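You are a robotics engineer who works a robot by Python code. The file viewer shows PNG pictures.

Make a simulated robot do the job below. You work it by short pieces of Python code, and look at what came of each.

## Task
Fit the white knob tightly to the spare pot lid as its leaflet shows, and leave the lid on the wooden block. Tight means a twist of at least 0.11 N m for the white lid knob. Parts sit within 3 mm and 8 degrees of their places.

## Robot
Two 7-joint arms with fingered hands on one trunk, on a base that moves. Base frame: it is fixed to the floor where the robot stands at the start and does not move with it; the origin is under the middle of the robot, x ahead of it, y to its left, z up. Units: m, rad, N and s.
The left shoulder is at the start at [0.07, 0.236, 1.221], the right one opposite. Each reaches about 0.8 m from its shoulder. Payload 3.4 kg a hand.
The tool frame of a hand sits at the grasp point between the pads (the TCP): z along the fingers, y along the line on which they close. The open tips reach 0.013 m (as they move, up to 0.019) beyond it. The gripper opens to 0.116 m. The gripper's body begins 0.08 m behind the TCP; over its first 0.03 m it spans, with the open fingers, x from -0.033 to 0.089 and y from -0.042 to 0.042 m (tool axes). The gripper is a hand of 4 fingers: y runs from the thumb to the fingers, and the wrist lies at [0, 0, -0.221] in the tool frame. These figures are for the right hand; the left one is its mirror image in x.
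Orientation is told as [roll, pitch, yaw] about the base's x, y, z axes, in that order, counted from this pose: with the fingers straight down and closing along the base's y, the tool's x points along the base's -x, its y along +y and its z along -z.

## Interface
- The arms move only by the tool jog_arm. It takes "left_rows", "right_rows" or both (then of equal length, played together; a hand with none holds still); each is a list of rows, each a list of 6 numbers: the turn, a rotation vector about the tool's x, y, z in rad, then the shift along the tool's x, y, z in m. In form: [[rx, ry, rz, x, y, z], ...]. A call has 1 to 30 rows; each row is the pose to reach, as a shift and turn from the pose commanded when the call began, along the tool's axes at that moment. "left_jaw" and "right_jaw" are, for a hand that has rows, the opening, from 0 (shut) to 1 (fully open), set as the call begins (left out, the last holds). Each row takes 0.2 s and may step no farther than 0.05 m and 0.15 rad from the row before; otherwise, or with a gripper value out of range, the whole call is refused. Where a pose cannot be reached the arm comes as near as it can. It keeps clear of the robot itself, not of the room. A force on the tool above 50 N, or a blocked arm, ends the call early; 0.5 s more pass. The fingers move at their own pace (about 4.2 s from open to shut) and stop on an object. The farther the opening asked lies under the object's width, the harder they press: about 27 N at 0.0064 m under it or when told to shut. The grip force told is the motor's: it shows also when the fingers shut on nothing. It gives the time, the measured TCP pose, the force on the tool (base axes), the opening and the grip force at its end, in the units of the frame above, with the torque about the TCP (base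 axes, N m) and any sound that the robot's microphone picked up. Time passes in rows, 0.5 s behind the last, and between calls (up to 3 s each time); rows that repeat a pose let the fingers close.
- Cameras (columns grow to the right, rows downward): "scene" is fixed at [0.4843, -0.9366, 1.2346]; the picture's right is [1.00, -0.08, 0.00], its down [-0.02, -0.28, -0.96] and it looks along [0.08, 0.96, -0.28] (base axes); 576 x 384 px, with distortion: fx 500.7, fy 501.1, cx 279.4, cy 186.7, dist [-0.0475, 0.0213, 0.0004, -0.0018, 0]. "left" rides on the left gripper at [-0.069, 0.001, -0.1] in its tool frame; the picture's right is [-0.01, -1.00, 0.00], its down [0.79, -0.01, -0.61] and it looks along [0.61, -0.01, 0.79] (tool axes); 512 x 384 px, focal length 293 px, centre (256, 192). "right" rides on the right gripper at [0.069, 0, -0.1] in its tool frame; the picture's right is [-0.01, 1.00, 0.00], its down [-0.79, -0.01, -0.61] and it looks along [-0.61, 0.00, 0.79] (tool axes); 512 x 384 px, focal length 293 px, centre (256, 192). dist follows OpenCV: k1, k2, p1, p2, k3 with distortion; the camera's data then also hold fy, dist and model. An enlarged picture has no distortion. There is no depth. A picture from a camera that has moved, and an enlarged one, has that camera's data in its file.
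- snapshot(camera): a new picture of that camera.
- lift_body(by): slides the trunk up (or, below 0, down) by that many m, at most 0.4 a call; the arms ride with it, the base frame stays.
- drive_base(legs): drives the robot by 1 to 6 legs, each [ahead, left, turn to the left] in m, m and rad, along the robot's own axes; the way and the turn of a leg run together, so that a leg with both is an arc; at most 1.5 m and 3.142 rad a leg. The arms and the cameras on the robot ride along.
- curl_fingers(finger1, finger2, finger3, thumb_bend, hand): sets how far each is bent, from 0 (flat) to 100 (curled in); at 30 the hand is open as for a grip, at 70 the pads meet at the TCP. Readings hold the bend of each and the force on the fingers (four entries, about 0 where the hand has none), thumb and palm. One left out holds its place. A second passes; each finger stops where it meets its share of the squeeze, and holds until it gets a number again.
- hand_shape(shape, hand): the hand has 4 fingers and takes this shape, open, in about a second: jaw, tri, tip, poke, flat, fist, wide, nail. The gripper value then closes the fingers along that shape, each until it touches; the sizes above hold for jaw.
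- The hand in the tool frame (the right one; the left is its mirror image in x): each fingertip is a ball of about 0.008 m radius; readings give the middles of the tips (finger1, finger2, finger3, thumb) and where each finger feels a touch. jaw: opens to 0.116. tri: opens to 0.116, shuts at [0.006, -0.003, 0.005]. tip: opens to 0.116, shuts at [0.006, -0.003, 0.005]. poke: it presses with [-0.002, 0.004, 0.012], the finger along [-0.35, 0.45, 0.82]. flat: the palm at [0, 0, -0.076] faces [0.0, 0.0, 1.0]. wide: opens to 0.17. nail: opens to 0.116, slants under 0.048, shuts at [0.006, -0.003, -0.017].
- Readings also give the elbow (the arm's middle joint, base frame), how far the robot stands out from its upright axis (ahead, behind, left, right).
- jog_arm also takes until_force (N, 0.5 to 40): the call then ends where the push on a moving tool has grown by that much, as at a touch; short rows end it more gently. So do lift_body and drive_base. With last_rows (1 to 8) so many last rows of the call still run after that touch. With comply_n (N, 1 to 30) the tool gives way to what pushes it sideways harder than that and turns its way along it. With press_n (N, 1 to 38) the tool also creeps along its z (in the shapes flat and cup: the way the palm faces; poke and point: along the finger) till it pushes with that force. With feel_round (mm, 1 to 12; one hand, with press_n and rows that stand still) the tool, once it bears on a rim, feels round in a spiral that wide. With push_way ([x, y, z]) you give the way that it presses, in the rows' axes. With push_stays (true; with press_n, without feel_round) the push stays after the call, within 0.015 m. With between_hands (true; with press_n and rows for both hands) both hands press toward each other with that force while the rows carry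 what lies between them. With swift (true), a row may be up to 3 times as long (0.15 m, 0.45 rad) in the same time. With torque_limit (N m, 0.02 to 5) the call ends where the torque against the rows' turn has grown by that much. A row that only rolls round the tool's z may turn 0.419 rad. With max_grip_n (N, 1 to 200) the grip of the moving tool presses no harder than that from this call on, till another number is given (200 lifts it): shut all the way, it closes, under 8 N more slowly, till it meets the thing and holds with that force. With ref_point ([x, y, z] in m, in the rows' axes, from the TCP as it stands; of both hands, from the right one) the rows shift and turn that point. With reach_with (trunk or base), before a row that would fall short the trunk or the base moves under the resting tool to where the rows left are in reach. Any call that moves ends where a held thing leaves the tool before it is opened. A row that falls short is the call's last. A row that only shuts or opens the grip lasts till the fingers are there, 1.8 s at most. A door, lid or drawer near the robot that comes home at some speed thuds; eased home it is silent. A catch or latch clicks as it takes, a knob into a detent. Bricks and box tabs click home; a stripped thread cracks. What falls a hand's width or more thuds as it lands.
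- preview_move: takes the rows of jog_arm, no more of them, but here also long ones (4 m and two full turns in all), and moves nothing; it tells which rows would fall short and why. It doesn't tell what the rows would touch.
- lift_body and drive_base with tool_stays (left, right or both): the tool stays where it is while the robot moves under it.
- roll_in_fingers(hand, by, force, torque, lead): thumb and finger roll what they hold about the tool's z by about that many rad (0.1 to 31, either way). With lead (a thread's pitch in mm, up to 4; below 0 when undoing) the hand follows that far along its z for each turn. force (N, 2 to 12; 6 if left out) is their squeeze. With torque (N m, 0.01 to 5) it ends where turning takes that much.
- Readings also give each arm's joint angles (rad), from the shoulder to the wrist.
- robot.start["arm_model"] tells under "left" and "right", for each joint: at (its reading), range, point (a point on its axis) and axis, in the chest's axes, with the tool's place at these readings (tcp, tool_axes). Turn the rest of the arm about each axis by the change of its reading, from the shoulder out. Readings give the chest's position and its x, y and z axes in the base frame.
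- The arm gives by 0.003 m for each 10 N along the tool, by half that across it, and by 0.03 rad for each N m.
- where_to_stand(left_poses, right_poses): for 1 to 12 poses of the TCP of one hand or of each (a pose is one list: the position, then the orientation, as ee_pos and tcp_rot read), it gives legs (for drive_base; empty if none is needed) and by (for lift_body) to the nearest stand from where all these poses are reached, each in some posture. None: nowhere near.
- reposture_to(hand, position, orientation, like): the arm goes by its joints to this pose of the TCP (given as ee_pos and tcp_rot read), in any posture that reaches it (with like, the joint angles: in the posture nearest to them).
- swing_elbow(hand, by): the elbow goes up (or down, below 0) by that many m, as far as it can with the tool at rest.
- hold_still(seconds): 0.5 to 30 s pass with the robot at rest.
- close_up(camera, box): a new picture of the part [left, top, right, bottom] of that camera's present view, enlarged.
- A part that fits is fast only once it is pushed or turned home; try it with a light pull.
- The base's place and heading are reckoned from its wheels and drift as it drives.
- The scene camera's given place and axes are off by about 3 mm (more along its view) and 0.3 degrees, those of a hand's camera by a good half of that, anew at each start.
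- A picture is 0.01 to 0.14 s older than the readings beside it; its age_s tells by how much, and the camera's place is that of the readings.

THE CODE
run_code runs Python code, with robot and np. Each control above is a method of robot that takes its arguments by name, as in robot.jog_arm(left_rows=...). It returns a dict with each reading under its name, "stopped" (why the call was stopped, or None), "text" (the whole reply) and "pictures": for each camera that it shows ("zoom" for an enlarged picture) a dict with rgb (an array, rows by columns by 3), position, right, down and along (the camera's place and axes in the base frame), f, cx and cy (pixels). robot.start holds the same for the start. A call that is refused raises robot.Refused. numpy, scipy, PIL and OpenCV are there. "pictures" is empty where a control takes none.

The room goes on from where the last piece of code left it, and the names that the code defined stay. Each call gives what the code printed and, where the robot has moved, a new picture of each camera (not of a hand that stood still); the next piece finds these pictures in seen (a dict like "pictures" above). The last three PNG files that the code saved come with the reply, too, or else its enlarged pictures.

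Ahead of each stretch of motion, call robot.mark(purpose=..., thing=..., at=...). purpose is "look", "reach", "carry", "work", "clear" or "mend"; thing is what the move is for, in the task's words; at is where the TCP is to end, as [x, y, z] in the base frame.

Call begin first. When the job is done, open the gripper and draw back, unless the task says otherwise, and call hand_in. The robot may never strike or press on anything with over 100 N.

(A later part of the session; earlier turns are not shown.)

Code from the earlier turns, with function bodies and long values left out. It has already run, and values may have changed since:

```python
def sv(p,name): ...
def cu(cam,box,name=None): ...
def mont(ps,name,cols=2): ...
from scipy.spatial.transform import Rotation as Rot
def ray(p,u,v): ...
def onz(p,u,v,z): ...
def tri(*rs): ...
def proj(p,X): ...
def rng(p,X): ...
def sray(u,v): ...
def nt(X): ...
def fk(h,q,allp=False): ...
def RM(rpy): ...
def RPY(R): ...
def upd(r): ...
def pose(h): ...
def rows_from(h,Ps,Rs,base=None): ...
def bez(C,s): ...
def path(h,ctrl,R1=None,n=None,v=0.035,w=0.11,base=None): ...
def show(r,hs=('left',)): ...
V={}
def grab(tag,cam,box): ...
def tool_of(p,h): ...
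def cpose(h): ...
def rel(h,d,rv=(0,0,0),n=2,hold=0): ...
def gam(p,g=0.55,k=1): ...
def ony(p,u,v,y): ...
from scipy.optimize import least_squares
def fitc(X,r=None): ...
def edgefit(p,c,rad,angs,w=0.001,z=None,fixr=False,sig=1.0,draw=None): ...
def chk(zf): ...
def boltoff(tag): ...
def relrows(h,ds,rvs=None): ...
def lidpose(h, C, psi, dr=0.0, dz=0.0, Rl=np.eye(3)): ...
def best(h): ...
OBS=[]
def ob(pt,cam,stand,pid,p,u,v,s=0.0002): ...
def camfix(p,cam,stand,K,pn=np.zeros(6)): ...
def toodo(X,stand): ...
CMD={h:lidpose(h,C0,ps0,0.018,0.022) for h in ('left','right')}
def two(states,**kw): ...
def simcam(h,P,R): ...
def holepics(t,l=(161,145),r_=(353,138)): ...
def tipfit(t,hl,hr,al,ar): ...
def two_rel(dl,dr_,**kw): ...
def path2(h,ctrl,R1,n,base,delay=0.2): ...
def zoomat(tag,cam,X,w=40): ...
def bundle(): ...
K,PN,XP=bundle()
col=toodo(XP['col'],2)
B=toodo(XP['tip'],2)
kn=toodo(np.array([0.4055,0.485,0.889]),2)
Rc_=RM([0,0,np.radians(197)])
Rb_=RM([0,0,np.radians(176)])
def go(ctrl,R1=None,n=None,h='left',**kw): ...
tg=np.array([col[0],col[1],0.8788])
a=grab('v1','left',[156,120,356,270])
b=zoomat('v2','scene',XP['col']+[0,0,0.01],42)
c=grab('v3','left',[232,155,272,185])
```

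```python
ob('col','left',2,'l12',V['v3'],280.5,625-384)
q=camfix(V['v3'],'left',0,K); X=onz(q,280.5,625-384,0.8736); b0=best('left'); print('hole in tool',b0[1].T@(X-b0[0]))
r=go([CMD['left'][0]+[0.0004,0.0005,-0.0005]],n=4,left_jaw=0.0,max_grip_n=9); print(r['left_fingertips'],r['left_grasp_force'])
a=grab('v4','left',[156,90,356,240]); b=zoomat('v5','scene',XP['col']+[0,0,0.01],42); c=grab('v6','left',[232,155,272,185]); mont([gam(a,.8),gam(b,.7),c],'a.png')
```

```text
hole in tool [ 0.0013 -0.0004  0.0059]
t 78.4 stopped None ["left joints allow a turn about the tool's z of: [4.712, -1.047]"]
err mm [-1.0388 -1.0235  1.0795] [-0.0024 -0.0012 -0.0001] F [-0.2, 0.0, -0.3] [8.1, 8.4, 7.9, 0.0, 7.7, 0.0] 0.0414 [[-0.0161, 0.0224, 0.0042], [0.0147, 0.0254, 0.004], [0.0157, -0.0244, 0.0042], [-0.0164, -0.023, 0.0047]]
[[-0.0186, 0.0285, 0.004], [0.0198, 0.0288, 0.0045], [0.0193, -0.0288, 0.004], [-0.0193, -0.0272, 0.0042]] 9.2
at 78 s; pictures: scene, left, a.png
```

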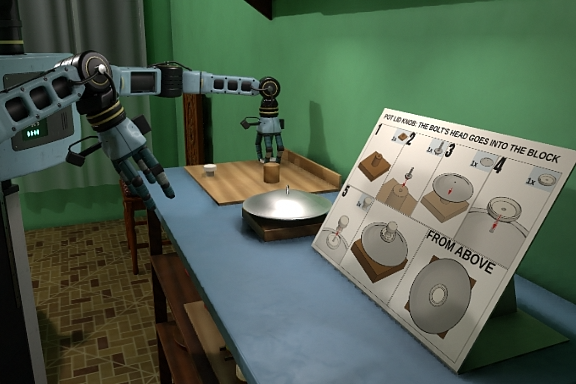

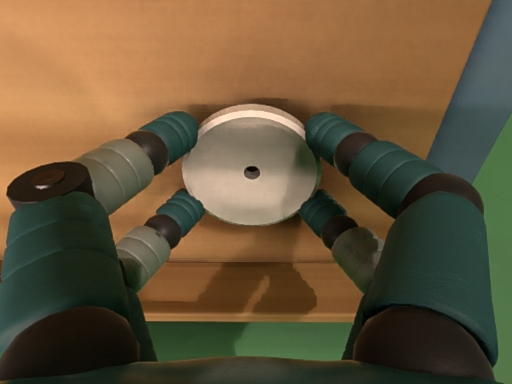

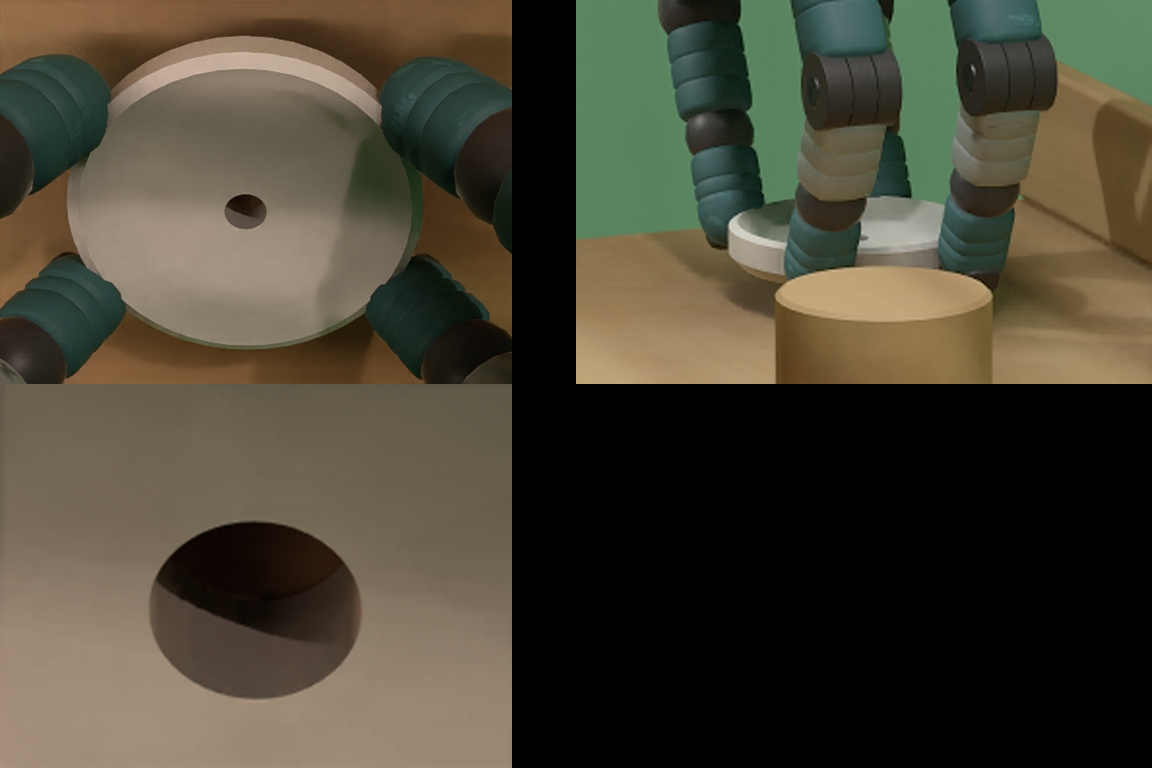

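```python
robot.mark(purpose='carry',thing='collar under the knob',at=[float(B[0]),float(B[1]),0.935])
P=CMD['left'][0]; tg=np.array([B[0]+0.0003,B[1],0.964])
r=go([P+[0,0,0.14],P+[0,-0.06,0.12],tg+[0,0.02,0.04],tg],Rb_,n=24)
def three(t,w=42):
    a=grab(t+'l','left',[212,138,292,198]); b=zoomat(t+'s','scene',XP['tip']+[0,0,0.006],w); c=zoomat(t+'r','right',B+[0,0,0.006],84); mont([gam(a,.8),gam(b,.7),gam(c,.7)],'a.png')
three('w1')
```

```text
t 83.8 stopped None ["left joints allow a turn about the tool's z of: [5.411, -0.524]"]
err mm [-0.8075 -2.8658  1.6132] [ 0.0031 -0.0019  0.0014] F [0.6, -0.6, -0.3] [8.0, 8.3, 7.8, 0.0, 7.7, 0.1] 0.0414 [[-0.0156, 0.0226, 0.0042], [0.0152, 0.0248, 0.0037], [0.0163, -0.0241, 0.0033], [-0.0161, -0.023, 0.0043]]
at 84 s; pictures: scene, left, a.png
```

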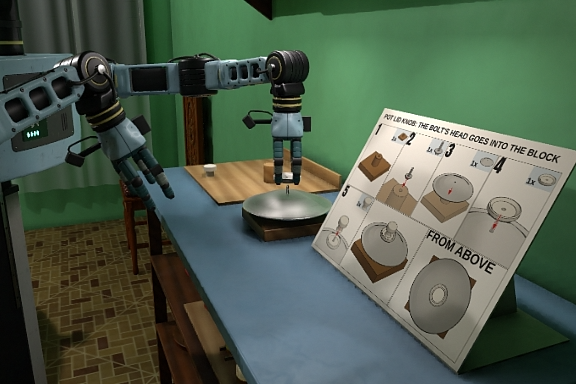

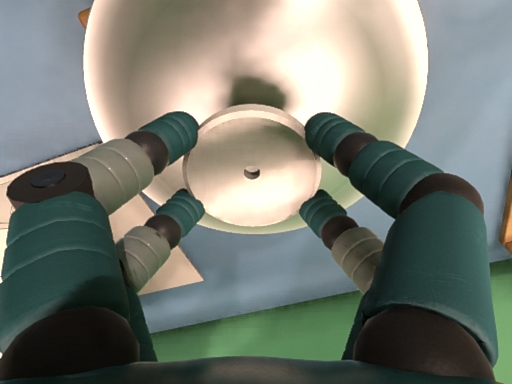

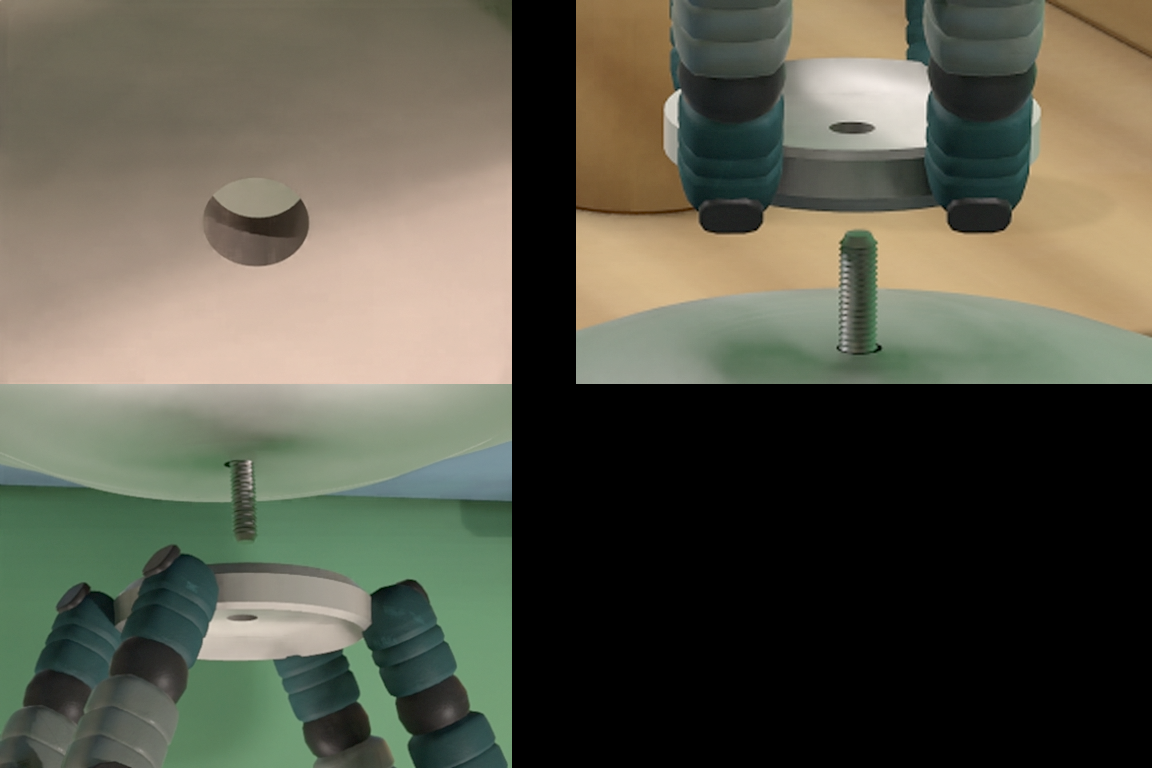

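```python
def sr(t,s,r_):
    return tri(ray(camfix(V[t+'s'],'scene',0,K),s[0]-576,s[1]),ray(camfix(V[t+'r'],'right',2,K),r_[0],r_[1]-384))
Hh,e1=sr('w1',(852.3,127.7),(243,617.7)); Tt,e2=sr('w1',(858.3,234),(246.3,539)); Bs,e3=sr('w1',(857.5,348),(242.7,464)); print(Hh,Tt,Bs,e1,e2,e3,(Tt-Hh)*1000)
ob('ch','left',2,'l13',V['w1l'],256,222.3); ob('ch','scene',0,None,V['w1s'],852.3-576,127.7); ob('ch','right',2,'r11',V['w1r'],243,617.7-384)
```

```text
[0.5882 0.0808 0.9593] [0.5895 0.0833 0.9413] [0.5895 0.0832 0.9233] [0.0003 0.0003] [0.0006 0.0006] [0.0002 0.0002] [  1.2395   2.5093 -18.0071]
at 84 s; pictures: none, as the robot has not moved
```

```python
P=CMD['left'][0]; r=go([P+[0.0012,0.0025,-0.004],P+[0.0012,0.0025,-0.0105]],n=4); three('w2')
```

```text
t 86.1 stopped None ["left joints allow a turn about the tool's z of: [5.411, -0.524]"]
err mm [0.459  0.0329 1.2921] [ 0.0034 -0.003   0.0017] F [-1.1, 0.2, -0.7] [8.2, 8.8, 8.5, 0.1, 8.0, 0.1] 0.0414 [[-0.0154, 0.0229, 0.0041], [0.0165, 0.0237, 0.004], [0.0159, -0.0245, 0.0047], [-0.016, -0.0226, 0.0041]]
at 86 s; pictures: scene, left, a.png
```

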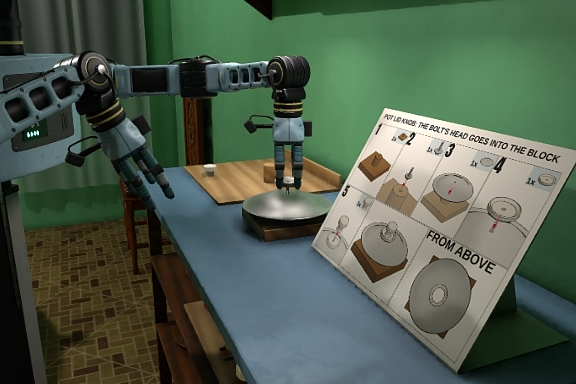

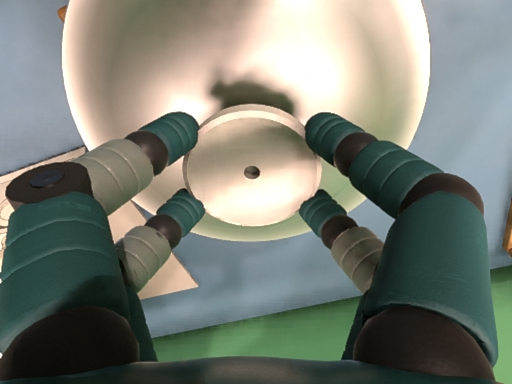

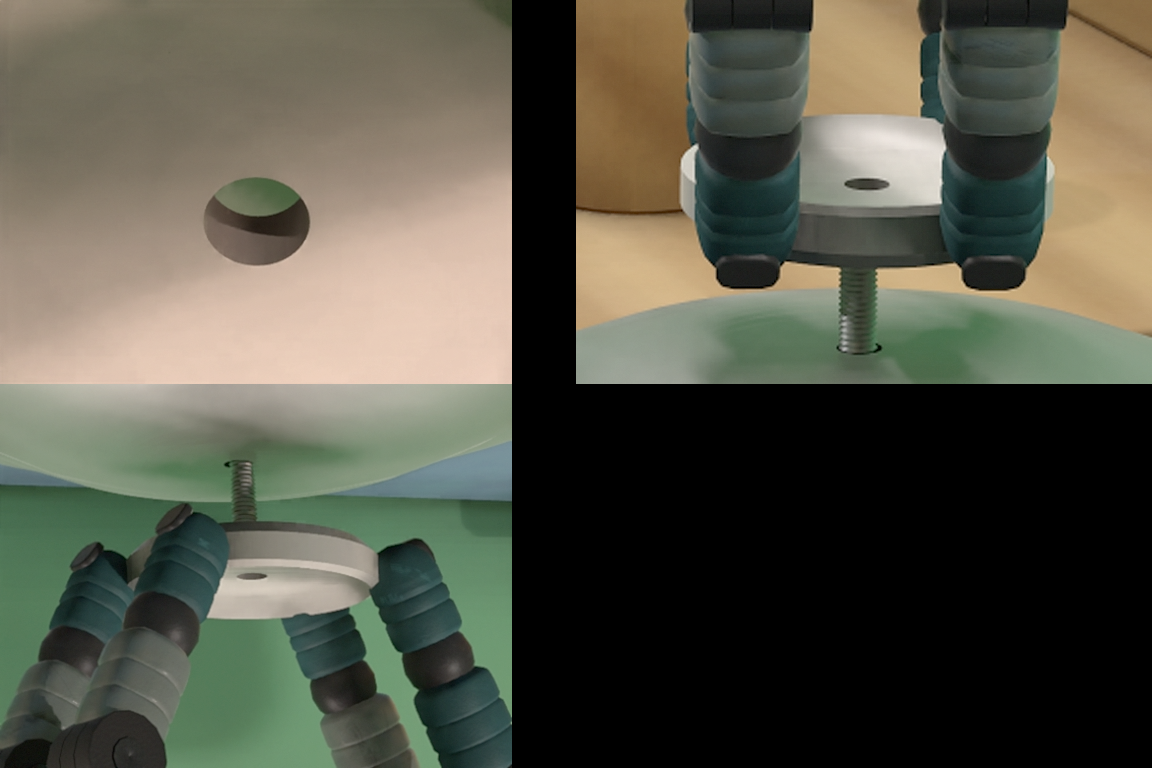

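```python
Hh,e1=sr('w2',(867,184),(251.7,576.3)); d=(Tt-Hh); print(d*1000)
P=CMD['left'][0]; r=go([P+[d[0]*0.8,d[1]*0.8,-0.0005]],n=2); three('w3')
```

```text
[-1.5356 -1.8273 -7.7519]
t 87.2 stopped None ["left joints allow a turn about the tool's z of: [5.411, -0.524]"]
err mm [-0.5472 -0.5862  1.7862] [ 0.0027 -0.0022  0.0016] F [-0.4, 0.0, -0.3] [8.3, 8.7, 8.5, 0.0, 7.8, 0.0] 0.0414 [[-0.0165, 0.023, 0.0045], [0.016, 0.0238, 0.0036], [0.0155, -0.0245, 0.0052], [-0.0166, -0.0231, 0.0037]]
at 87 s; pictures: scene, a.png
```

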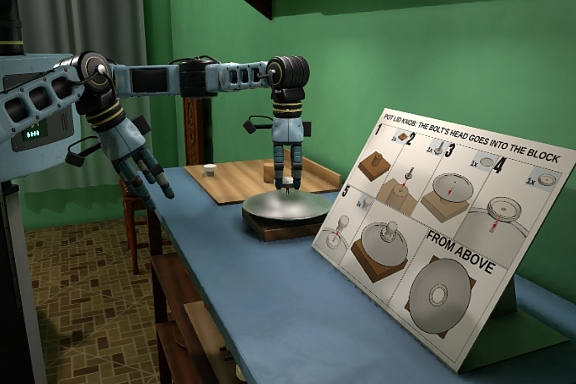

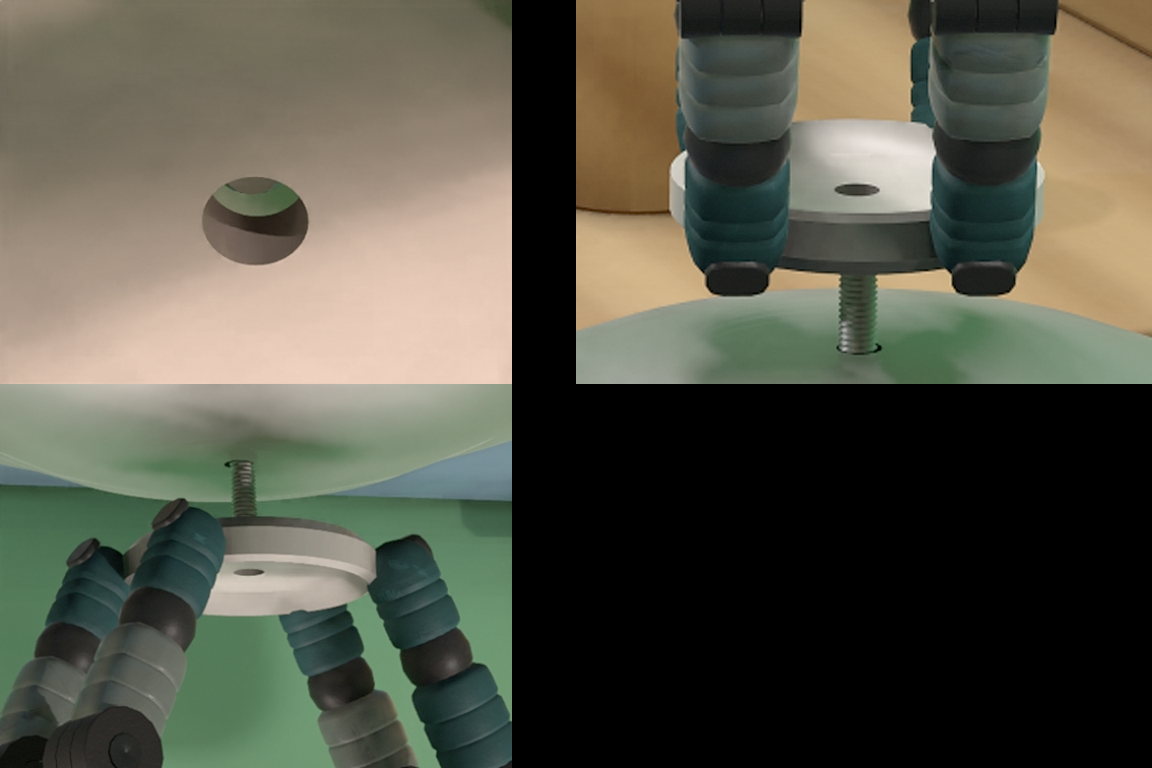

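```python
Hh,e1=sr('w3',(857,189.5),(249,572.3)); d=(Tt-Hh); print(d*1000)
zs=[0.001,0.003,0.006,0.010,0.0135,0.016,0.0175,0.0185,0.0193,0.020]
r=upd(robot.jog_arm(left_rows=relrows('left',[[d[0]*0.5,d[1]*0.7,-z] for z in zs]),until_force=2.5)); show(r); three('w4')
```

```text
[ 0.1952 -0.1121 -7.3924]
t 89.9 stopped stopped in row 10 (left hand): the force on the tool changed by as much as was asked; the commanded pose now lies on the row's line, as far along as the tool got
   left_ee_pos: [0.5875, 0.0787, 0.9358]
   left_tcp_rot: [-0.001, 0.003, 3.074]
   left_wrist_force: [0.8, 0.0, -0.5]
   left_moment: [0.02, 0.03, -0.01]
   left_finger_gap: 0.0415
   left_grasp_force: 8.6
   left_shape: tip
   left_bend: [56.0, 56.0, 56.0, 56.0]
   left_finger forces: [8.0, 8.9, 8.3, 0.0, 7.8, 0.0]
   left_fingertips: [[-0.0186, 0.0285, 0.004], [0.0198, 0.0288, 0.0045], [0.0184, -0.029, 0.005], [-0.0193, -0.0272, 0.0042]]
   left_touch: [[-0.0165, 0.0228, 0.0046], [0.0159, 0.0246, 0.0044], [0.0166, -0.0243, 0.0052], [-0.0151, -0.0232, 0.0042]]
   left_joint angles: [1.56, 0.311, -1.477, 0.995, -1.632, 1.641, 2.487]
   left_elbow: [0.3935, 0.3164, 1.1385]
   left joints allow a turn about the tool's z of: [5.411, -0.524]
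   robot x, y, heading: [-0.0203, 0.138, -0.304]
   chest position: [-0.015, 0.1375, 1.1395]
   stopped in row 10 (left hand): the force on the tool changed by as much as was asked; the commanded pose now lies on the row's line, as far along as the tool got
at 90 s; pictures: scene, left, a.png
```

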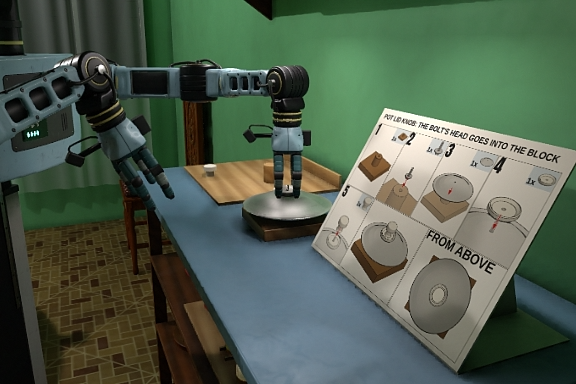

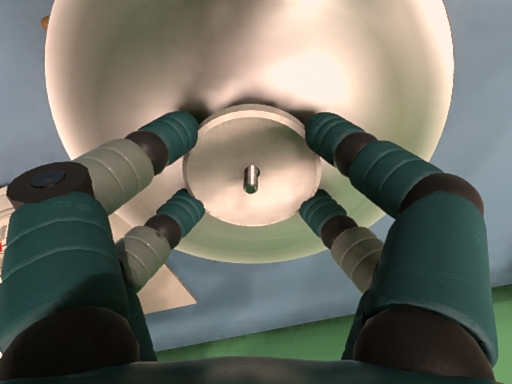

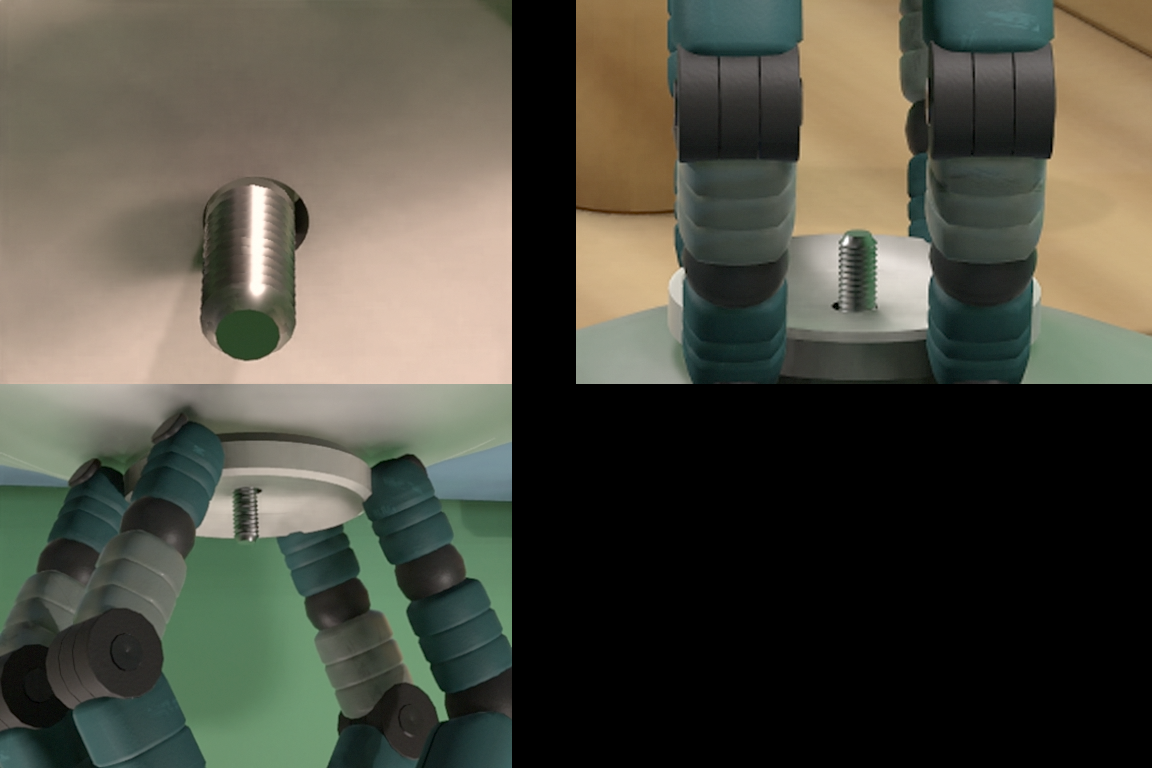

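```python
CMD['left']=(best('left')[0],Rb_); P=CMD['left'][0]; print(P)
robot.mark(purpose='clear',thing='collar under the knob',at=list(map(float,P+[0,0,0.04])))
r=upd(robot.jog_arm(left_rows=[[0]*6],left_jaw=0.49)); print(r['left_finger_gap'],r['left_finger forces'])
Rk=RM([0,0,np.radians(198)]); tg=np.array([kn[0],kn[1],0.925])
robot.mark(purpose='reach',thing='white knob',at=[float(kn[0]),float(kn[1]),0.8865])
if max(r['left_finger forces'])<0.5:
    r=go([P+[0,0,0.10],P+[-0.03,0.06,0.07],tg+[0,-0.02,0.07],tg],Rk,n=20)
    a=zoomat('x1','left',kn,112); b=zoomat('x2','scene',[0.405,0.485,0.885],40); c=zoomat('x3','scene',XP['tip']-[0,0,0.01],42); d=zoomat('x4','right',B-[0,0,0.01],64); mont([gam(a,1),gam(b,.7),gam(c,.7),gam(d,.7)],'a.png')
```

```text
[0.5886 0.0789 0.936 ]
0.0566 [0.0, 0.0, 0.0, 0.0, 0.1, 0.1]
t 95.9 stopped None ["left joints allow a turn about the tool's z of: [5.411, -0.524]"]
err mm [-0.6086  0.8584  0.3476] [-0.0011 -0.0042  0.0029] F [-0.4, 0.1, -0.3] [0.1, 0.0, 0.0, 0.0, 0.1, 0.0] 0.0566 None
at 96 s; pictures: scene, left, a.png
```

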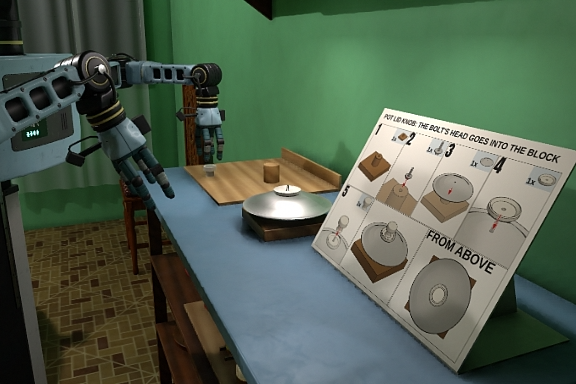

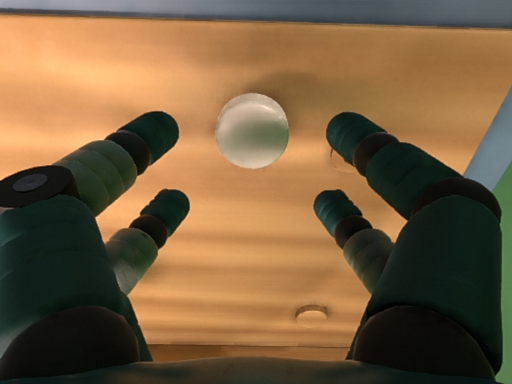

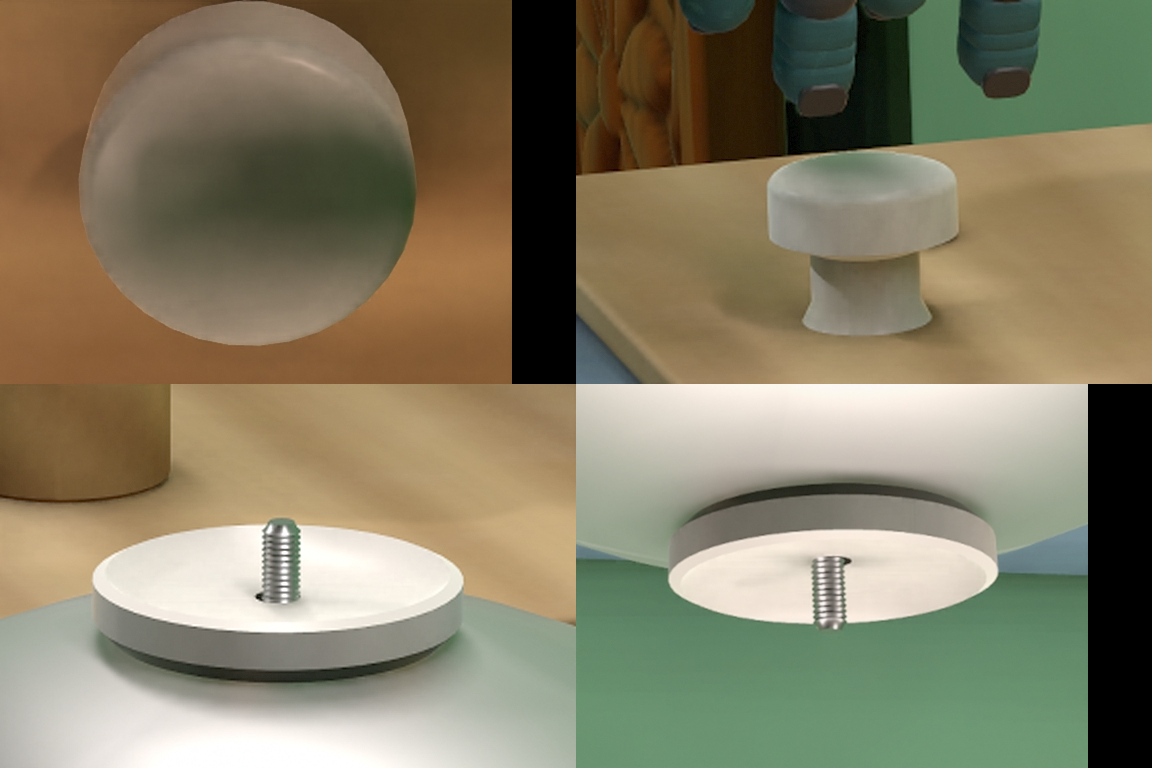

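```python
s=camfix(V['x2'],'scene',0,K)
print('top',ony(s,863-576,173,0.485)[2],'band top',ony(s,767-576,186,0.485)[2],'band bottom',ony(s,769-576,233,0.485)[2],'foot',ony(s,803-576,320,0.485)[2],np.linalg.norm(ony(s,767-576,200,0.485)-ony(s,958.5-576,200,0.485)))
q=camfix(V['x1'],'left',0,K)
a_=onz(q,79,187,0.8855); b_=onz(q,416,187,0.8855); print(a_,b_,np.linalg.norm(a_-b_))
near=onz(q,250,1,0.876); far=onz(q,247,346,0.887); print(near,far,np.linalg.norm((near-far)[:2]))
b0=best('left'); xt=b0[1][:,0]; yt=b0[1][:,1]
c=xt*(((near+far)/2)@xt+0.0003)+yt*(((a_+b_)/2)@yt); 
f2=np.array([np.cos(np.radians(18)),np.sin(np.radians(18)),0]); g2=np.array([-f2[1],f2[0],0])
c=f2*(((near+far)/2)@f2+0.0003)+g2*(((a_+b_)/2)@g2); print('knob',c,'rel hand',(c-b0[0])*1000)
```

```text
top 0.8901143865404348 band top 0.8878223248738971 band bottom 0.8780908954936837 foot 0.8598455207536357 0.03820347699134035
[0.4139 0.463  0.8855] [0.4017 0.4992 0.8855] 0.038229747270839866
[0.3908 0.4757 0.876 ] [0.4272 0.4875 0.887 ] 0.038331906435942247
knob [0.4093 0.4816 0.    ] rel hand [   1.0213   -0.5624 -925.3476]
at 96 s; pictures: 306_zoom.png
```

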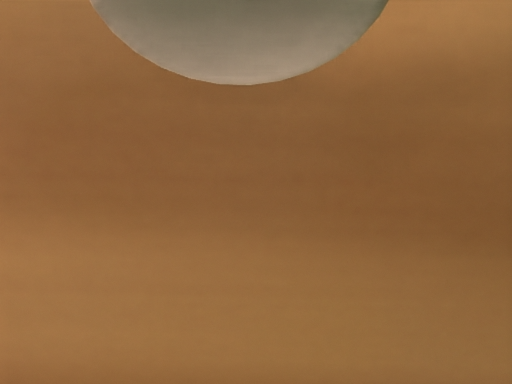

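```python
P=CMD['left'][0]; tg=np.array([P[0]+0.0005,P[1]-0.0006,0.8862])
r=go([tg+[0,0,0.02],tg],n=6,left_jaw=0.3)
a=grab('y1','left',[172,110,332,230]); b=zoomat('y2','scene',[0.405,0.485,0.885],40); mont([gam(a,.8),gam(b,.7)],'a.png'); print(r['left_fingertips'])
```

```text
t 97.5 stopped None ["left joints allow a turn about the tool's z of: [5.411, -0.524]"]
err mm [ 0.6301  1.0807 -0.5084] [-0.0018 -0.0021  0.0029] F [0.0, -0.7, -0.3] [0.0, 0.0, 0.0, 0.0, 0.0, 0.1] 0.0347 None
[[-0.0193, 0.0245, 0.0052], [0.0181, 0.026, 0.0045], [0.0189, -0.025, 0.005], [-0.0188, -0.0263, 0.0048]]
at 98 s; pictures: scene, left, a.png
```

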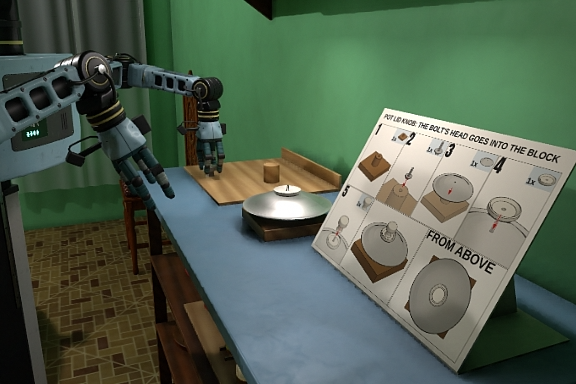

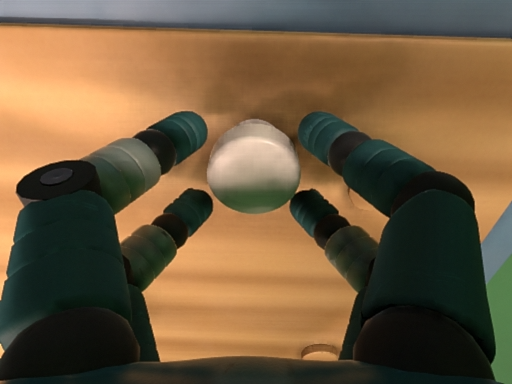

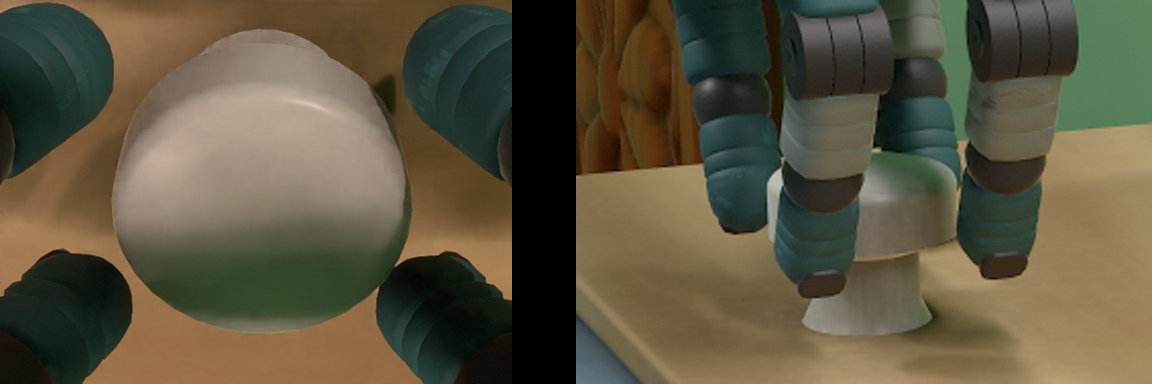

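```python
r=upd(robot.jog_arm(left_rows=[[0]*6],left_jaw=0.0,max_grip_n=8)); show(r)
a=grab('y3','left',[172,110,332,230]); b=zoomat('y4','scene',[0.405,0.485,0.885],40); mont([gam(a,.8),gam(b,.7)],'a.png')
```

```text
t 99.2 stopped None
   left_ee_pos: [0.4098, 0.4822, 0.8856]
   left_tcp_rot: [0.002, 0.003, -2.824]
   left_wrist_force: [0.0, -0.7, -0.6]
   left_mean force: [0.06, 0.09, 0.09]
   left_moment: [0.02, -0.01, 0.0]
   left_finger_gap: 0.0165
   left_grasp_force: 5.4
   left_shape: tip
   left_bend: [67.0, 65.0, 66.0, 64.0]
   left_finger forces: [4.0, 6.9, 3.7, 0.0, 5.3, 0.0]
   left_fingertips: [[-0.0197, 0.0121, 0.0026], [0.0184, 0.0159, 0.0044], [0.0196, -0.0137, 0.0043], [-0.0185, -0.0154, 0.0046]]
   left_touch: [[-0.015, 0.0116, 0.0035], [0.0149, 0.0126, 0.005], [0.015, -0.01, 0.0039], [-0.0141, -0.0106, 0.0047]]
   left_joint angles: [1.419, 1.916, -1.557, 2.173, -1.602, 1.433, 2.45]
   left_elbow: [0.1382, 0.6164, 1.1483]
   left joints allow a turn about the tool's z of: [5.411, -0.524]
   robot x, y, heading: [-0.0203, 0.138, -0.304]
   chest position: [-0.0159, 0.1383, 1.1392]
at 99 s; pictures: scene, left, a.png
```

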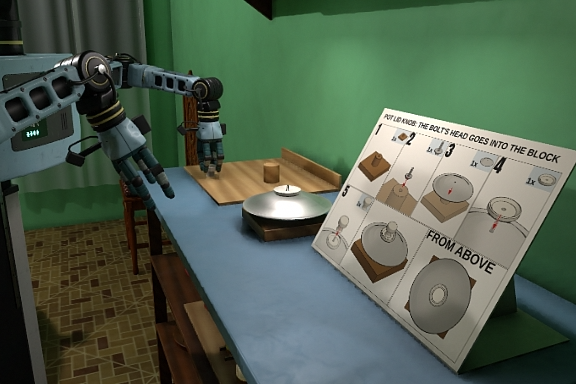

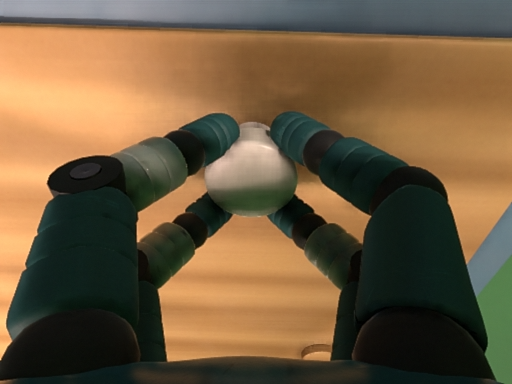

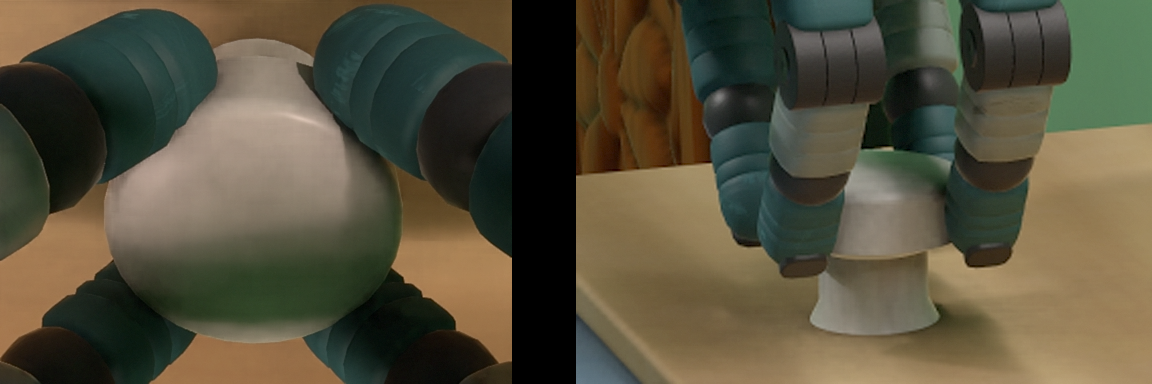

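```python
robot.mark(purpose='carry',thing='white knob',at=[float(B[0]),float(B[1]),0.967])
Rs_=RM([0,0,np.radians(200)]); P=CMD['left'][0]; tg=np.array([B[0]-0.001,B[1]-0.0003,0.9765])
r=go([P+[0,0,0.13],P+[0.03,-0.06,0.125],tg+[-0.01,0.02,0.04],tg],Rs_,n=21)
def kpics(t):
    a=grab(t+'l','left',[172,110,332,230]); b=zoomat(t+'s','scene',XP['tip']+[0,0,0.010],42); c=zoomat(t+'r','right',B+[0,0,0.010],72); mont([gam(a,.8),gam(b,.7),gam(c,.7)],'a.png')
kpics('z1')
```

```text
t 104.8 stopped None ["left joints allow a turn about the tool's z of: [5.76, 0.0]"]
err mm [ 2.0099  0.2628 -0.2473] [ 0.001  -0.0013  0.004 ] F [-0.1, -0.4, 0.1] [8.7, 7.6, 7.5, 0.1, 5.3, 0.0] 0.0165 [[-0.014, 0.0111, 0.0051], [0.0152, 0.0124, 0.0048], [0.0145, -0.0103, 0.0049], [-0.0145, -0.0105, 0.0054]]
at 105 s; pictures: scene, left, a.png
```

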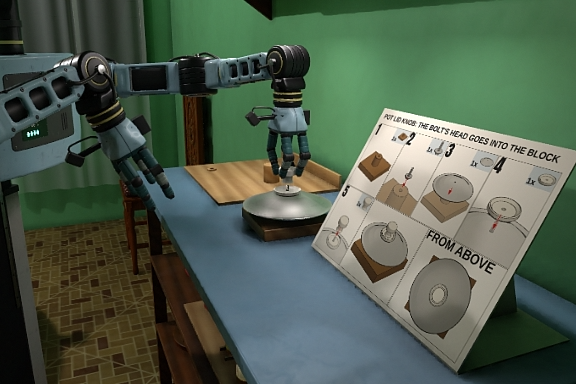

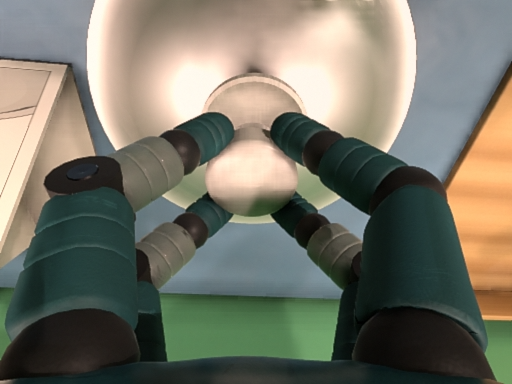

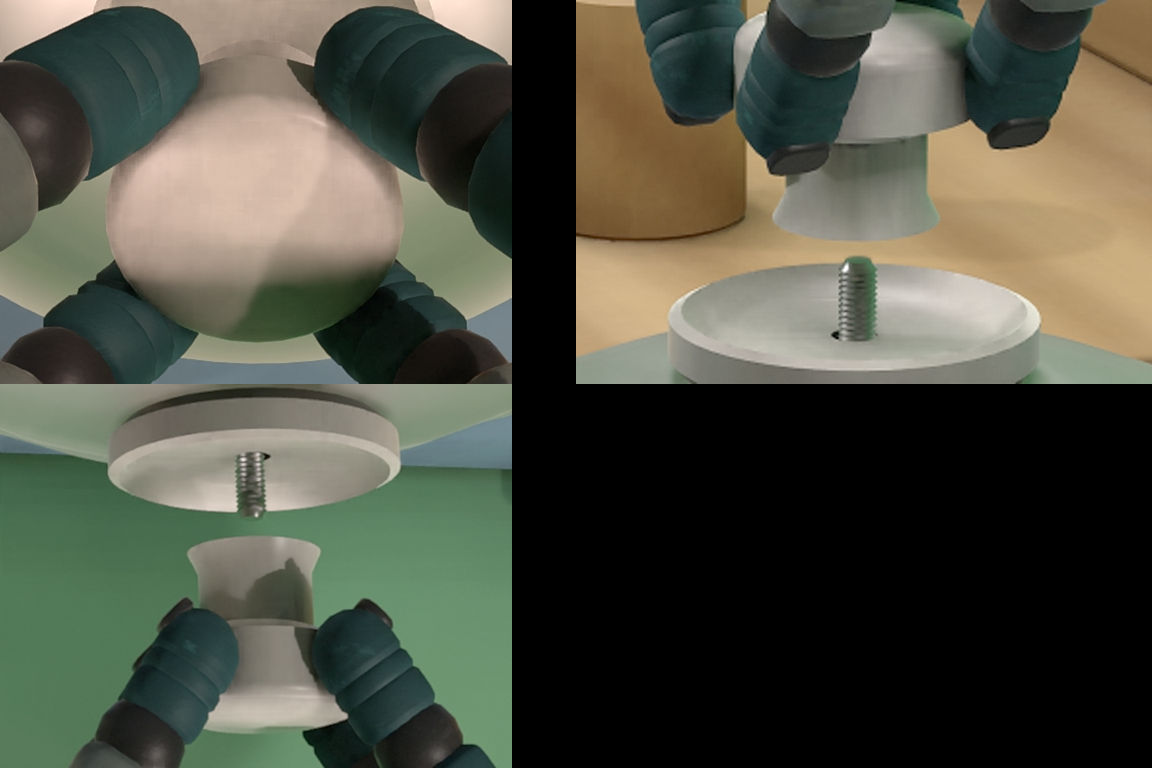

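```python
Ft,e1=sr('z1',(856,218),(254.3,551.5)); Tt,e2=sr('z1',(858.3,261),(252.5,517.5)); Nk,e3=sr('z1',(856.5,170),(255.5,590)); print(Ft,Tt,Nk,e1,e2,(Tt-Ft)*1000)
def knob_in_tool(tag,ul,ur,vm,vfar,vfoot):
    p=V[tag]; q=camfix(p,'left',0,K); P,R=tool_of(p,'left'); P2,R2=p['tcp']; Pm=(P+P2)/2; Rm=Rot.from_matrix([R,R2]).mean().as_matrix()
    def pl(u,v,z):
        o,d=ray(q,u,v); o=Rm.T@(o-Pm); d=Rm.T@d; return o+d*(z-o[2])/d[2]
    for zt_ in (-0.003,-0.002,-0.001):
        a=pl(ul,vm,zt_); b=pl(ur,vm,zt_); print(zt_,'width',np.linalg.norm(a-b),'y',(a[1]+b[1])/2,'x far',pl((ul+ur)/2,vfar,zt_-0.0015)[0]-0.0185,'x foot',pl((ul+ur)/2,vfoot,zt_+0.0285)[0]+0.013)
knob_in_tool('z1l',106.5,403.5,213,342,40)
print('foot odo',toodo(Ft,2),'tool',best('left')[0],CMD['left'][0])
```

```text
[0.5893 0.0848 0.9482] [0.5897 0.085  0.9414] [0.5893 0.0847 0.9558] [0.0001 0.0001] [0. 0.] [ 0.4192  0.1691 -6.8963]
-0.003 width 0.03687117924399002 y 0.0004793168371896618 x far -0.001725599628467061 x foot -0.0005883661740552475
-0.002 width 0.03725340816032437 y 0.0004915201395765574 x far -0.0008218551429195718 x foot -0.00014455641162111448
-0.001 width 0.037635637076658714 y 0.0005037234419634495 x far 8.188934262793116e-05 x foot 0.0002992533508130255
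foot odo [0.5893 0.0795 0.9482] tool [0.5902 0.0789 0.9763] [0.5882 0.0787 0.9765]
at 105 s; pictures: 326_zoom.png
```

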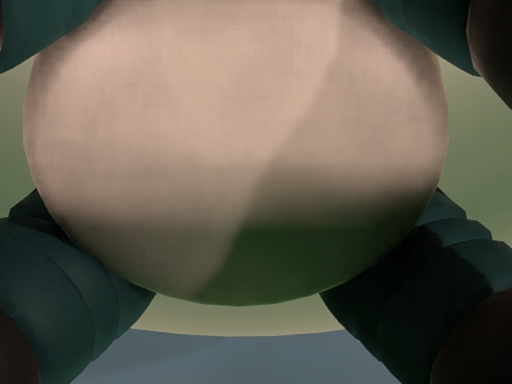

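```python
P=CMD['left'][0]; r=go([P+[0.0002,0.0001,-0.0062]],n=4); kpics('z2')
```

```text
t 106.2 stopped None ["left joints allow a turn about the tool's z of: [5.76, 0.0]"]
err mm [ 0.9016  1.104  -0.6245] [ 0.0019 -0.0005  0.0032] F [-0.3, 0.8, 0.0] [8.7, 7.7, 7.4, 0.0, 5.3, 0.1] 0.0165 [[-0.0139, 0.0112, 0.0049], [0.0149, 0.0124, 0.0045], [0.0144, -0.0107, 0.0043], [-0.0149, -0.0108, 0.0053]]
at 106 s; pictures: scene, left, a.png
```

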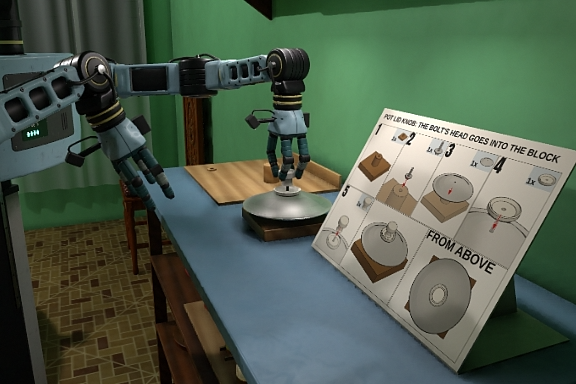

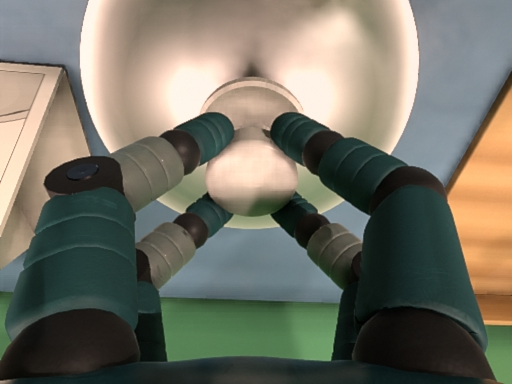

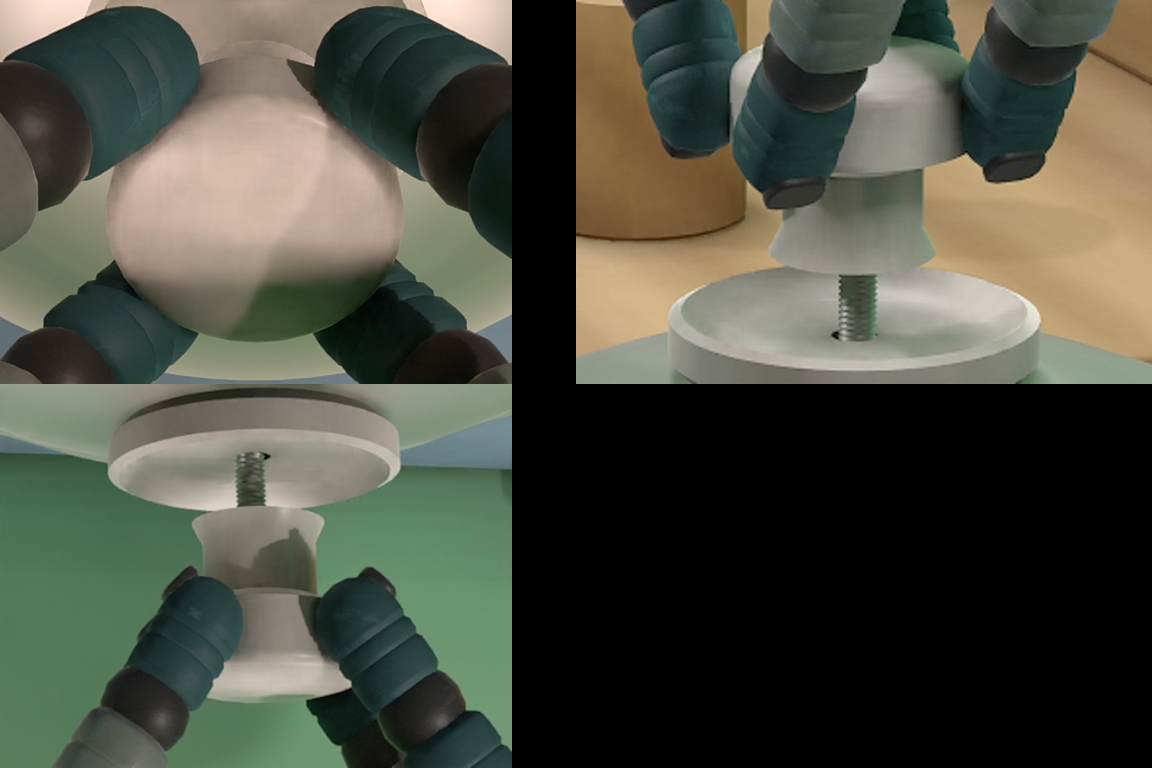

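```python
Ft,e1=sr('z2',(852.3,252),(258,521.5)); d=Tt-Ft; print(d*1000)
zs=[0.0002,0.0008]+list(np.arange(0.0016,0.0135,0.0008))
r=upd(robot.jog_arm(left_rows=relrows('left',[[d[0]*0.85,d[1]*0.85,-z] for z in zs]),until_force=3)); show(r); kpics('z3')
```

```text
[ 0.8863 -0.7261 -1.086 ]
t 110.1 stopped stopped in row 17 (left hand): the force on the tool changed by as much as was asked; the commanded pose now lies on the row's line, as far along as the tool got
   left_ee_pos: [0.5897, 0.0792, 0.9603]
   left_tcp_rot: [-0.001, 0.001, -2.789]
   left_wrist_force: [-1.2, -0.2, -1.2]
   left_moment: [0.0, 0.0, -0.02]
   left_finger_gap: 0.0164
   left_grasp_force: 7.2
   left_shape: tip
   left_bend: [66.0, 66.0, 65.0, 65.0]
   left_finger forces: [10.7, 8.7, 8.3, 0.0, 5.6, 0.1]
   left_fingertips: [[-0.0183, 0.0143, 0.0042], [0.02, 0.0145, 0.0045], [0.0188, -0.0145, 0.0038], [-0.0185, -0.0154, 0.0046]]
   left_touch: [[-0.0143, 0.0107, 0.0049], [0.0151, 0.0113, 0.0042], [0.0146, -0.0106, 0.0051], [-0.015, -0.011, 0.0044]]
   left_joint angles: [1.58, 0.295, -1.424, 0.969, -1.651, 1.696, 2.896]
   left_elbow: [0.3903, 0.3136, 1.1456]
   left joints allow a turn about the tool's z of: [5.76, 0.0]
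   robot x, y, heading: [-0.0203, 0.138, -0.304]
   chest position: [-0.0149, 0.1394, 1.1398]
   stopped in row 17 (left hand): the force on the tool changed by as much as was asked; the commanded pose now lies on the row's line, as far along as the tool got
at 110 s; pictures: scene, left, a.png
```

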